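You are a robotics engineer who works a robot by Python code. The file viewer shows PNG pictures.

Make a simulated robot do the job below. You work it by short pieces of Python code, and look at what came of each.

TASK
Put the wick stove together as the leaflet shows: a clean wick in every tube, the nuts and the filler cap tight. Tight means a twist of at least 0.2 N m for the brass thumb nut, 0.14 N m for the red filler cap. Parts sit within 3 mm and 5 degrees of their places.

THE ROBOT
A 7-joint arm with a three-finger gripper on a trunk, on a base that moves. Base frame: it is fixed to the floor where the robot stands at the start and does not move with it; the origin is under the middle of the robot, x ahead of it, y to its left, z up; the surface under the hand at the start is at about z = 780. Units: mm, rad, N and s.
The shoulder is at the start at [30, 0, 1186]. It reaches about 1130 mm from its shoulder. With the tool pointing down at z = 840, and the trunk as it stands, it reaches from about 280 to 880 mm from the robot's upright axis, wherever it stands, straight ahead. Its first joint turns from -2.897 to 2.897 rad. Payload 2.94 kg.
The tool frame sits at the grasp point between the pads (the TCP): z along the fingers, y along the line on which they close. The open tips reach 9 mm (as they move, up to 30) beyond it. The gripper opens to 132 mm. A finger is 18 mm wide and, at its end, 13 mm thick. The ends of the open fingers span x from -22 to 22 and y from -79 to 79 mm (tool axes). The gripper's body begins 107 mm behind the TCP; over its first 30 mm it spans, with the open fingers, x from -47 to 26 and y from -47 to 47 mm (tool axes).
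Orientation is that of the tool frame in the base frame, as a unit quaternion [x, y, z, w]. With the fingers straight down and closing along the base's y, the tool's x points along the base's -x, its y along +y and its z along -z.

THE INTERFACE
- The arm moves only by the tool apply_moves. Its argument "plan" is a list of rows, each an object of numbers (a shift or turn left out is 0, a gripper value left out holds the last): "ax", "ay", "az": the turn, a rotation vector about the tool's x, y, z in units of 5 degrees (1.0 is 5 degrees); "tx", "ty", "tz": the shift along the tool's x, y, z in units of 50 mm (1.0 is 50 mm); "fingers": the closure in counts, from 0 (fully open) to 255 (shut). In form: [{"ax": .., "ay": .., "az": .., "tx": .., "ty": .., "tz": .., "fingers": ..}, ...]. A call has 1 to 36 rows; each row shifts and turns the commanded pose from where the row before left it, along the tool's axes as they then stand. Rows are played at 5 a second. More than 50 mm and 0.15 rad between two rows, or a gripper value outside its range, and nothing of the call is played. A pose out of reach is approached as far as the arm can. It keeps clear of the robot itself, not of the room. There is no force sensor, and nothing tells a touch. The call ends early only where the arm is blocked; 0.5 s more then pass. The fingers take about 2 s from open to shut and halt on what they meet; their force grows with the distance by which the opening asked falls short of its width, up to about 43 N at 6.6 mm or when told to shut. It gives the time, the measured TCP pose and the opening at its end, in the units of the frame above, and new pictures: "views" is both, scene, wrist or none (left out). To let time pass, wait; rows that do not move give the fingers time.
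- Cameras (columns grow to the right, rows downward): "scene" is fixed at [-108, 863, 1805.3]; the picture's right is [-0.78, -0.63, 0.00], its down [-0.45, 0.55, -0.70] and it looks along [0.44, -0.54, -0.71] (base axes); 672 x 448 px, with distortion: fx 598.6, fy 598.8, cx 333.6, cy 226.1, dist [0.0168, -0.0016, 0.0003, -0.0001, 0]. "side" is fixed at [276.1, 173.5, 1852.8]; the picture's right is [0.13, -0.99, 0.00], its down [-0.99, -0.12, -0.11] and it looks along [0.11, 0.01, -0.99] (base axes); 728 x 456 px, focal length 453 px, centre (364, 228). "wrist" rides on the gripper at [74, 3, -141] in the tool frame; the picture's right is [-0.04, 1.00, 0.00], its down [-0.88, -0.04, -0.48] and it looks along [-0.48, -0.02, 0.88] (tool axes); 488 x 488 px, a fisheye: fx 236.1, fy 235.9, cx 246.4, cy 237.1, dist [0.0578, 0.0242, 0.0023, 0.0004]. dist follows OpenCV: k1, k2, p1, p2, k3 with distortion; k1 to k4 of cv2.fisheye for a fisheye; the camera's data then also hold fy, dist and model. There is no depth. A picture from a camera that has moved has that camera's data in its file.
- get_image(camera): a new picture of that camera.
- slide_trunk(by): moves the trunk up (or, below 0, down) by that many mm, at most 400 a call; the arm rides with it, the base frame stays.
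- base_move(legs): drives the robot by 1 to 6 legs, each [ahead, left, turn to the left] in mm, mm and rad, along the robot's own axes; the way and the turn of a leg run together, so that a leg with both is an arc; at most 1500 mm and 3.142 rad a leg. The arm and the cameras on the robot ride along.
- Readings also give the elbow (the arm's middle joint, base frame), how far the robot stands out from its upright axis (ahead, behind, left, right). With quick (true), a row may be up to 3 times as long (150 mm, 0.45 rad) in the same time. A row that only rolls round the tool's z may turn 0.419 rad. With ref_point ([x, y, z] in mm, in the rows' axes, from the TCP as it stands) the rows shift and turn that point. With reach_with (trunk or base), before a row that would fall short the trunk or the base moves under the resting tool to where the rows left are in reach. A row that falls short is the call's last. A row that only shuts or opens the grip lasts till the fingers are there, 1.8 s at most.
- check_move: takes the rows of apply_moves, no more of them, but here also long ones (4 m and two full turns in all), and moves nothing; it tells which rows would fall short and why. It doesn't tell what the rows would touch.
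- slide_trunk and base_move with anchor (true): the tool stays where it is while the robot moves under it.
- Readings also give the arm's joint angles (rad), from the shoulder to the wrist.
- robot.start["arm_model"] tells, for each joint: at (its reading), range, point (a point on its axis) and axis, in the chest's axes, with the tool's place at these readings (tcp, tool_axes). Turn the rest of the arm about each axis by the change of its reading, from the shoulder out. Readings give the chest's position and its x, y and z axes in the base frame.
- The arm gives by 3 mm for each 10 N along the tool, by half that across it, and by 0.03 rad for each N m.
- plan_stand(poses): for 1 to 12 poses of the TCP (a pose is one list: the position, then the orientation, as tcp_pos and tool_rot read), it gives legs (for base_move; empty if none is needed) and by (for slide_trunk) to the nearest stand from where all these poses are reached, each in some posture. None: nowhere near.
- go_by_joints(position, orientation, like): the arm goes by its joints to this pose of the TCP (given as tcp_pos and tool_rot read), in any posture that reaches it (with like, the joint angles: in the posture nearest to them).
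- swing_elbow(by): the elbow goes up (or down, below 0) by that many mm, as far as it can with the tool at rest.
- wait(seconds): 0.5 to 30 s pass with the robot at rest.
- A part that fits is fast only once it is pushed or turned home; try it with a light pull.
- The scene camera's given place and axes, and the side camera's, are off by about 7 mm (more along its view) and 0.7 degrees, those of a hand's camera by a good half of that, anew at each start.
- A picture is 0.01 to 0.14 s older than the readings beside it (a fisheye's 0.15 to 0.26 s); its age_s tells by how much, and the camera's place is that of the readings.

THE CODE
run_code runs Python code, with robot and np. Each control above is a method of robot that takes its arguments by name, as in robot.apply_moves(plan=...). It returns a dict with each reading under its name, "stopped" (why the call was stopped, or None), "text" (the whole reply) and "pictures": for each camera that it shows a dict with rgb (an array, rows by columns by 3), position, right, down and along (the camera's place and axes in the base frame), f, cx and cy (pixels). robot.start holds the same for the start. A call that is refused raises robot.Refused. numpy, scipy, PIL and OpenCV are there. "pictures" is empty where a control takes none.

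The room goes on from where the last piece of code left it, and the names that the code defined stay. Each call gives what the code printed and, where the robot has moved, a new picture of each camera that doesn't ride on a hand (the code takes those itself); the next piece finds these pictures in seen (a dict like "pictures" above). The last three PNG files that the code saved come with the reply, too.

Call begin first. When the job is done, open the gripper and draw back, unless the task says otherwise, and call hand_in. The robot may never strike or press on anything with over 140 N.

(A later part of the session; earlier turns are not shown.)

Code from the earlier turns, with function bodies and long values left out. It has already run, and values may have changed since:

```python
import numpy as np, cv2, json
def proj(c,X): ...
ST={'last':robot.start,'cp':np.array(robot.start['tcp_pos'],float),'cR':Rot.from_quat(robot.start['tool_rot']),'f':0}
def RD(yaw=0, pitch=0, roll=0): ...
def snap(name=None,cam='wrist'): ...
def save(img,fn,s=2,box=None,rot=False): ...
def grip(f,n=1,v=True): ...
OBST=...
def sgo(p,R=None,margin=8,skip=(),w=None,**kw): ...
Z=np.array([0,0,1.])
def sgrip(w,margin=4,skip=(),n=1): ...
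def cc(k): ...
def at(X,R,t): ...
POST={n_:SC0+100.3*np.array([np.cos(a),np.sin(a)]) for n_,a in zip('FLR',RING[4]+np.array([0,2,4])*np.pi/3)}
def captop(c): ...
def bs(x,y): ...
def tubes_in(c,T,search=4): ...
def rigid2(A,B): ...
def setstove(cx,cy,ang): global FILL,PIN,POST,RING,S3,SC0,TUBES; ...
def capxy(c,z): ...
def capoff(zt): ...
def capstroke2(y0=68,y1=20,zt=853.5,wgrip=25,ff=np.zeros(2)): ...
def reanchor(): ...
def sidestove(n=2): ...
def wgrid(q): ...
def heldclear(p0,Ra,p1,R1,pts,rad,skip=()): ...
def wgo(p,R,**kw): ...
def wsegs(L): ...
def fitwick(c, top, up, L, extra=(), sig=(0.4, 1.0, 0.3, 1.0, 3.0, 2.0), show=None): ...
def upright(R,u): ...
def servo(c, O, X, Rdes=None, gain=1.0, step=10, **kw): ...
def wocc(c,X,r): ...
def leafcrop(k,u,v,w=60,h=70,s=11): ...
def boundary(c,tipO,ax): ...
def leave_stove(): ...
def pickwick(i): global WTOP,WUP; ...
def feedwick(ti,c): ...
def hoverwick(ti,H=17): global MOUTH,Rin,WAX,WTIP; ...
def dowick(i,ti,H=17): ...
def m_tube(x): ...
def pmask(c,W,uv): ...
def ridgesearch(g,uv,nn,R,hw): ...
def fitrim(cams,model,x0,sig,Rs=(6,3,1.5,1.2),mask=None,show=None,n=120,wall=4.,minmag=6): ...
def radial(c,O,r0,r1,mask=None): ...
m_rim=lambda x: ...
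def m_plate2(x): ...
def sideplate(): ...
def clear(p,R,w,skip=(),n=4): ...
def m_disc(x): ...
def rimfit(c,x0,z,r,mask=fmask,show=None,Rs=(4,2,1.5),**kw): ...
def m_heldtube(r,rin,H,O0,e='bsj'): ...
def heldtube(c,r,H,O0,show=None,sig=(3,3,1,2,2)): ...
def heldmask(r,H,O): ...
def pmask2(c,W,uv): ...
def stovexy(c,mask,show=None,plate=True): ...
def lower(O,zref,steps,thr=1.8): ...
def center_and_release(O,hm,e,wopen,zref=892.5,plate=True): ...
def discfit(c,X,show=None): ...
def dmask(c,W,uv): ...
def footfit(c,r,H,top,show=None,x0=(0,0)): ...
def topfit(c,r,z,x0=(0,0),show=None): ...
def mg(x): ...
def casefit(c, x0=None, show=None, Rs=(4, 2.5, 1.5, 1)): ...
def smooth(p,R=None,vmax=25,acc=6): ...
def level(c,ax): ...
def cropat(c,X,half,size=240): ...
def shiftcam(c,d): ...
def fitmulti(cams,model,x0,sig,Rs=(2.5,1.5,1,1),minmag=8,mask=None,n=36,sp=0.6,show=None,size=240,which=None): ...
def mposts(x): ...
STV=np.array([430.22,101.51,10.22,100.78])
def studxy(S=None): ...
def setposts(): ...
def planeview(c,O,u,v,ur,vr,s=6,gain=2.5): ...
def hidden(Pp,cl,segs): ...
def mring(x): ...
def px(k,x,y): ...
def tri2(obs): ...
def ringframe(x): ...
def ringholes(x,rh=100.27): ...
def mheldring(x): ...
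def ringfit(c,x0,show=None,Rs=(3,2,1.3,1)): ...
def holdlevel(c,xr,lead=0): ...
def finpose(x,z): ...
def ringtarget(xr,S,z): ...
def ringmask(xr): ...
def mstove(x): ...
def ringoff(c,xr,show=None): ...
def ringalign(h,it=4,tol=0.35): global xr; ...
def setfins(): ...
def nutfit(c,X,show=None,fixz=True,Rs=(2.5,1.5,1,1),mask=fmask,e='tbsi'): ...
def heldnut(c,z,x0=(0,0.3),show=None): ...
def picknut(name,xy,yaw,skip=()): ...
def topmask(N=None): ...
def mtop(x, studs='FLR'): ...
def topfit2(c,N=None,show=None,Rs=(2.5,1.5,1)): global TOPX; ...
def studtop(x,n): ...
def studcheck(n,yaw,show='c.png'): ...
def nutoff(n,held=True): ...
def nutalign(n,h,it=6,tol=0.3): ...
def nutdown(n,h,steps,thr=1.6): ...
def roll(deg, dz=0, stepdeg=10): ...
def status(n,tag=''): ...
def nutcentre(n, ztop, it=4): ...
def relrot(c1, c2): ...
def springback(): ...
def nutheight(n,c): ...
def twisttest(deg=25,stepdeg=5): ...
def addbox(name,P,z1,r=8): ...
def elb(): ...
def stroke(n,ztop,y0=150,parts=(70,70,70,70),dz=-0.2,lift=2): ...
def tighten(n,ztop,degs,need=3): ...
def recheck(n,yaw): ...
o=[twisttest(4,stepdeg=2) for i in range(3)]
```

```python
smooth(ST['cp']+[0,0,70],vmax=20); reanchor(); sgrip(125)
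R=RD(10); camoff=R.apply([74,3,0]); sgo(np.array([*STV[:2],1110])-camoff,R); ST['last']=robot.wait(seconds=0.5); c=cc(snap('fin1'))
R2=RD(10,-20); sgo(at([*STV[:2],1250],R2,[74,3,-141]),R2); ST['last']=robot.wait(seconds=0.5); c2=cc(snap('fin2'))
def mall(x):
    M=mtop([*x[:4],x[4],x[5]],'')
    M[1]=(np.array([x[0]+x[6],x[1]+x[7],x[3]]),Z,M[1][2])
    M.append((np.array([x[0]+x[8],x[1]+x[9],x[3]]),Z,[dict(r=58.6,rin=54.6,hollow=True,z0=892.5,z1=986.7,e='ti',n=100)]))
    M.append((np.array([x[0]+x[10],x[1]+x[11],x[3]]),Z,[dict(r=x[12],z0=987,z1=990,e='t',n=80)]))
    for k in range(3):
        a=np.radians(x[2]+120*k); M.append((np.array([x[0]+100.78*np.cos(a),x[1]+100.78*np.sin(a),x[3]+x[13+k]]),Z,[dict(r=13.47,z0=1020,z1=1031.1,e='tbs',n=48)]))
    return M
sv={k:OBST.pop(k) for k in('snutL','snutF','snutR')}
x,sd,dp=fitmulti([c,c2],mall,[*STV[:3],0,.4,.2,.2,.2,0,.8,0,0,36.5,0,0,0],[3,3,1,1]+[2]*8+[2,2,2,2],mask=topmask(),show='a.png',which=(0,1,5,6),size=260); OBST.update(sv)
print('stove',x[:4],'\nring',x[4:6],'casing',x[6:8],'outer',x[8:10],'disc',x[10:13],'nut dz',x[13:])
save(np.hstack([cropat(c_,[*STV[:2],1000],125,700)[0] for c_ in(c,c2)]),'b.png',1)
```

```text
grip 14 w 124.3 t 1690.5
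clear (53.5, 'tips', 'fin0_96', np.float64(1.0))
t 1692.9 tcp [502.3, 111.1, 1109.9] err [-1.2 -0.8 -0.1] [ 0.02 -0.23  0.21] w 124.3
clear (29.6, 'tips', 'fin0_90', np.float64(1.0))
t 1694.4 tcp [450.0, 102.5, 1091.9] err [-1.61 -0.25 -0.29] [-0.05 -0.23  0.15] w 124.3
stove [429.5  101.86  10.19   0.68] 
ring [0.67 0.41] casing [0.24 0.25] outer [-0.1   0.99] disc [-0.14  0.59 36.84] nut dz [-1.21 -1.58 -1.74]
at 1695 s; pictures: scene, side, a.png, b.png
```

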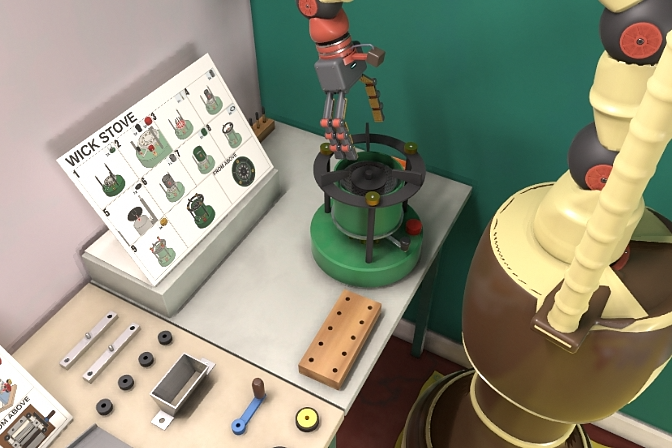

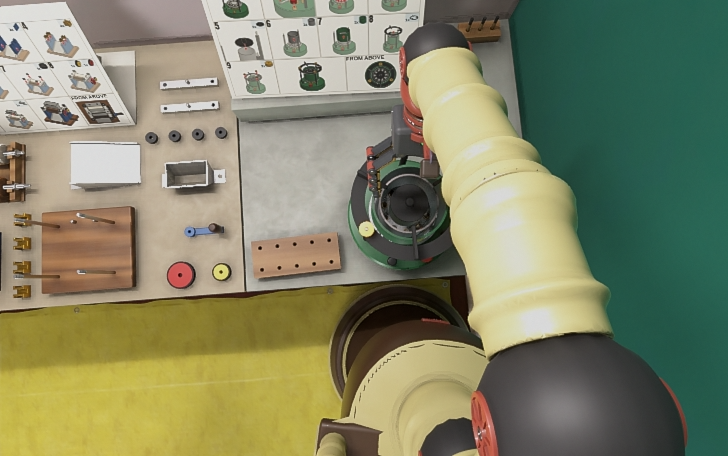

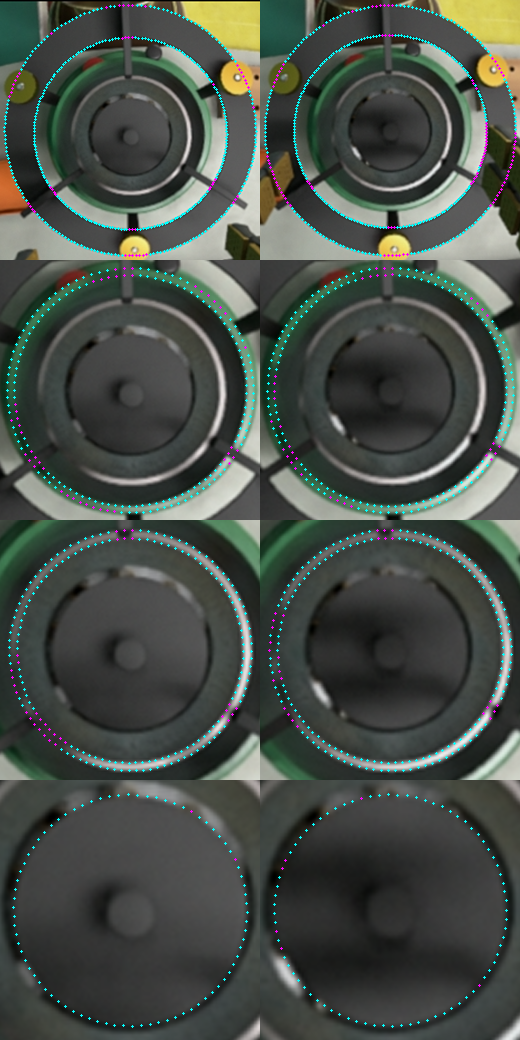

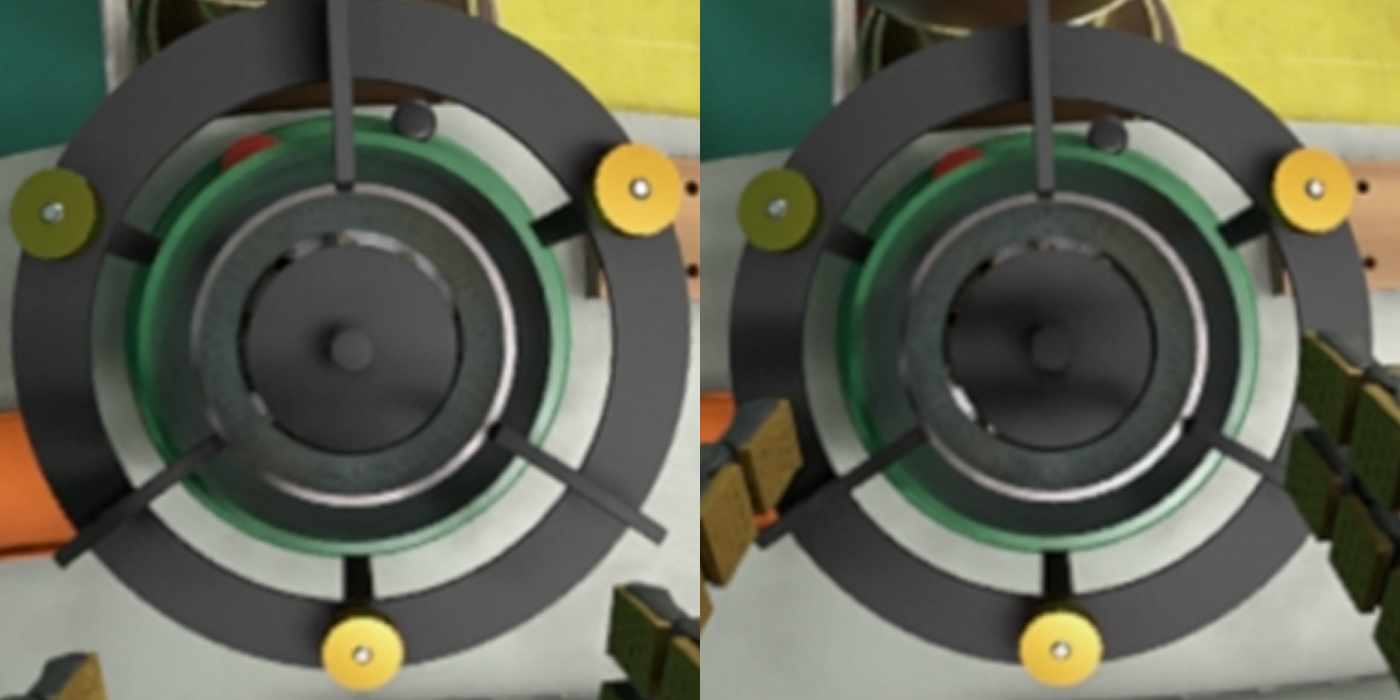

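```python
sgo([440,150,1125],RD(10)); sgo([430,290,1110],RD(-60,20)); sgo([420,285,1010],RD(-80,55),margin=20); ST['last']=robot.wait(seconds=0.5); c=cc(snap('fin3')); print('elbow',ST['last']['elbow'])
sgo([430,290,1110],RD(-60,20))
ims=[]
for i,azd in enumerate((10,130,250)):
    R=RD(10); cam=np.array([STV[0]+52*np.cos(np.radians(azd)),STV[1]+52*np.sin(np.radians(azd)),1225]); sgo(at(cam,R,[74,3,-141])+[0,0,20 if i==0 else 0],R,v=False); sgo(at(cam,R,[74,3,-141]),R,v=False); ST['last']=robot.wait(seconds=0.5); k=cc(snap('finw%d'%i))
    im,M=cropat(k,[*STV[:2],918],70,480); im=(255*(im/255.)**0.65).astype(np.uint8)
    for j in range(10):
        p=M@[*proj(k,np.array([[*OBST['sw%d'%j][:2],918.5]]))[0],1]; cv2.putText(im,str(j),tuple(np.round(p+[14,-10]).astype(int)),0,.45,(0,255,255),1)
    ims.append(im)
save(np.hstack(ims),'b.png',1)
save(cv2.resize(c['rgb'][::-1,::-1],None,fx=2.2,fy=2.2,interpolation=cv2.INTER_CUBIC),'a.png',1)
```

```text
clear (29.6, 'tips', 'fin0_90', np.float64(0.0))
t 1695.9 tcp [437.5, 150.1, 1124.0] err [-2.5  0.1 -1. ] [-0.08 -0.35  0.1 ] w 124.3
clear (69.1, 'tips', 'fin0_108', np.float64(0.08))
t 1698.4 tcp [428.6, 288.9, 1108.9] err [-1.4 -1.1 -1.1] [ 0.11 -0.29 -0.16] w 124.3
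clear (56.4, 'tips', 's_ring', np.float64(0.78))
t 1700.0 tcp [418.8, 285.5, 1008.5] err [-1.2  0.5 -1.5] [-0.15 -0.21  0.17] w 124.3
elbow [211.6, 261.0, 1460.1]
clear (56.4, 'tips', 's_ring', np.float64(0.22))
t 1702.1 tcp [428.2, 289.9, 1109.1] err [-1.8 -0.1 -0.9] [0.16 0.01 0.48] w 124.3
at 1709 s; pictures: scene, side, b.png, a.png
```

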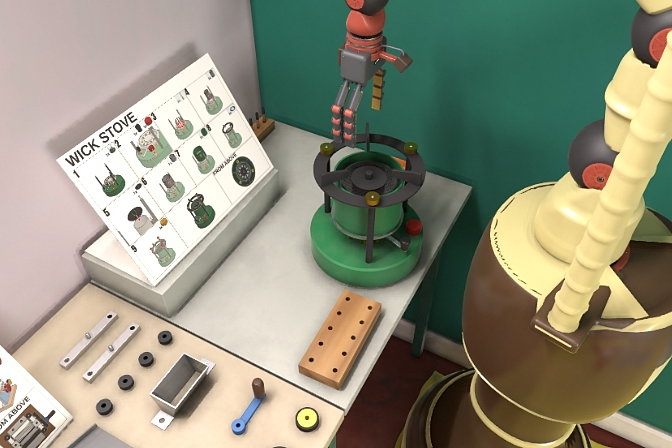

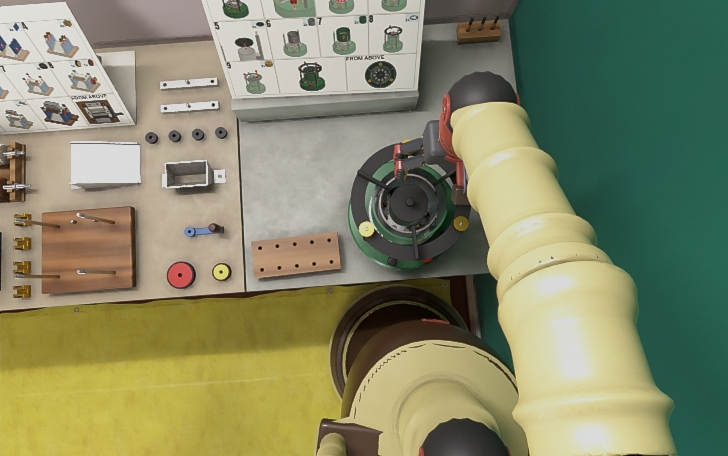

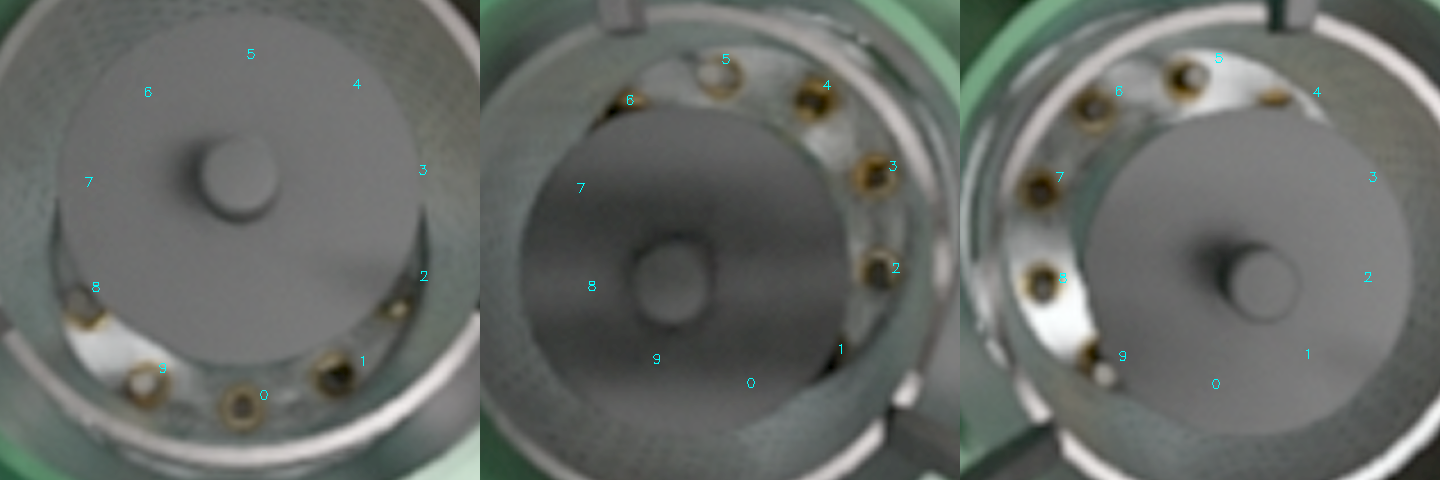

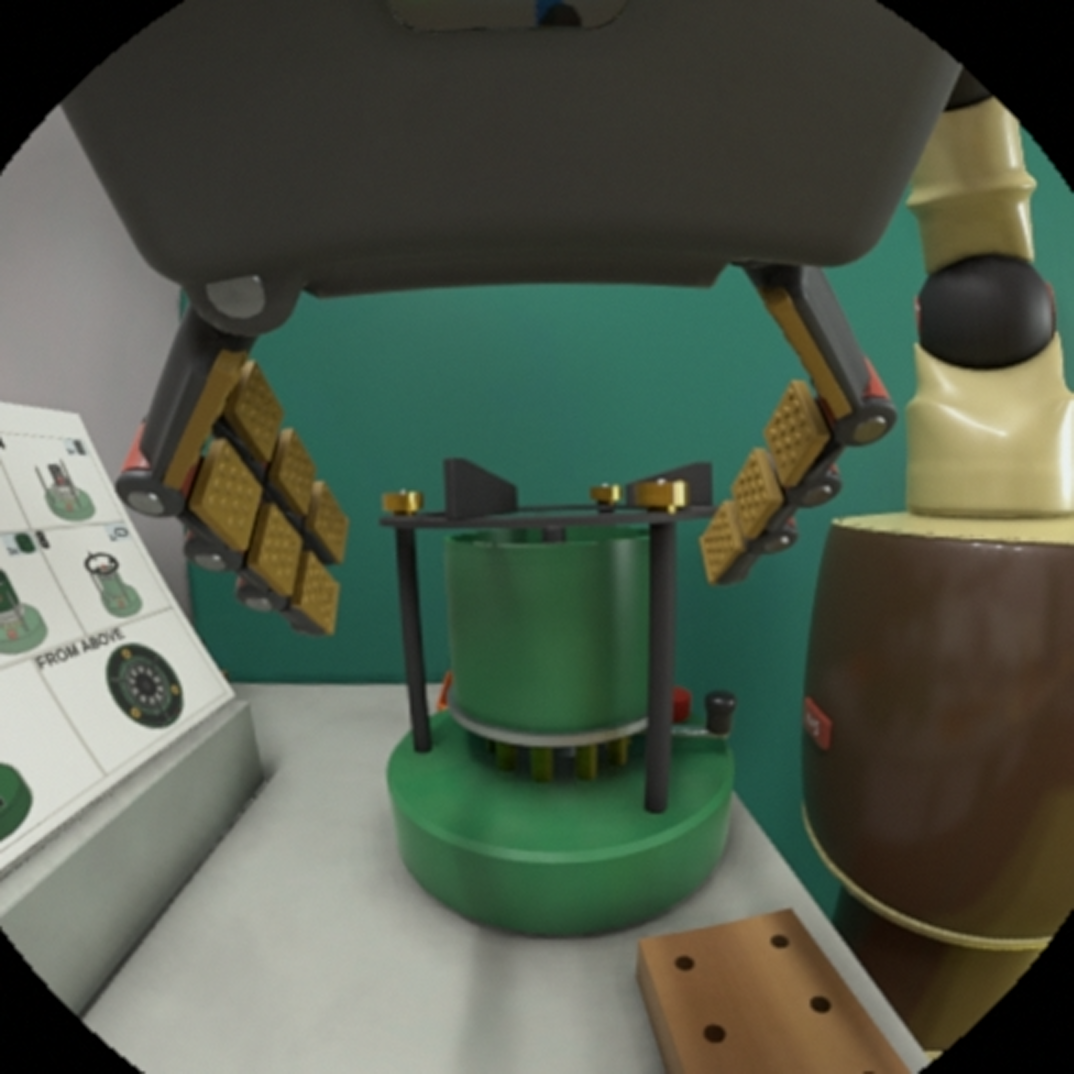

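```python
sgo([ST['cp'][0],ST['cp'][1],1160],RD(10)); sgo([430,370,1170],RD(10)); grip(0,1); ST['last']=robot.wait(seconds=2); print(ST['last']['text'])
```

```text
clear (29.4, 'tips', 'fin2_108', np.float64(0.0))
t 1710.2 tcp [483.6, 63.4, 1160.1] err [-2.11  0.37  0.1 ] [-0.08 -0.35  0.33] w 124.3
clear (103.4, 'tips', 'fin2_108', np.float64(0.04))
t 1712.0 tcp [428.1, 370.6, 1169.6] err [-1.9  0.6 -0.4] [-0.54 -0.39  0.1 ] w 124.3
grip 0 w 132.1 t 1712.9
time_s: 1714.9
tcp_pos: [428.8, 370.0, 1168.7]
tool_rot: [-0.089, 0.996, 0.0, 0.0]
gripper_width: 132.1
joint angles: [-0.749, 0.08, 0.379, 1.588, 0.0, 1.091, 0.571]
elbow: [142.8, 103.8, 1588.5]
trunk travel left (down, up): [-249.0, 291.0]
robot x, y, heading: [-1.6, 3.8, 0.003]
stands out: [491.0, 270.0, 460.0, 270.0]
chest position: [1.5, 1.0, 1186.2]
chest axes: [[1.0, 0.0, -0.0015], [0.0, 1.0, -0.0017], [0.0015, 0.0017, 1.0]]
at 1715 s; pictures: scene, side
```

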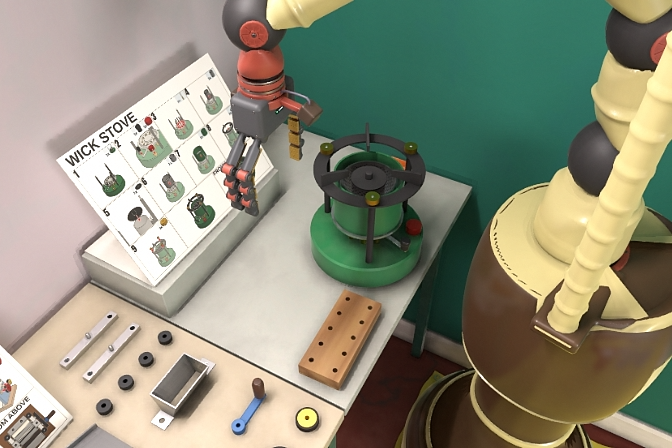

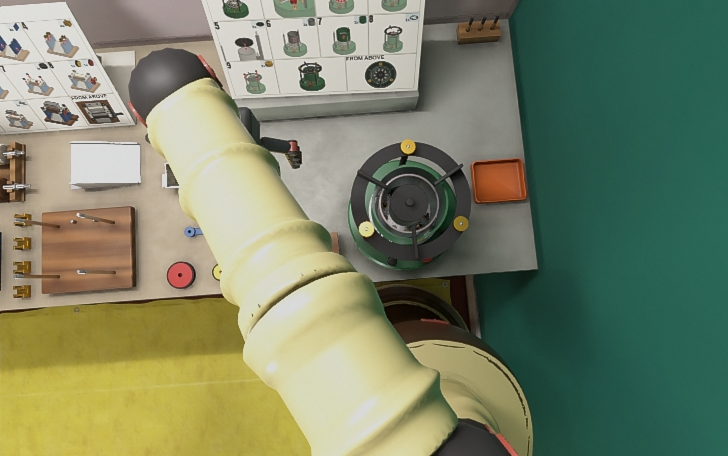

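Request:
hand_in()

```text
Handed in.
```

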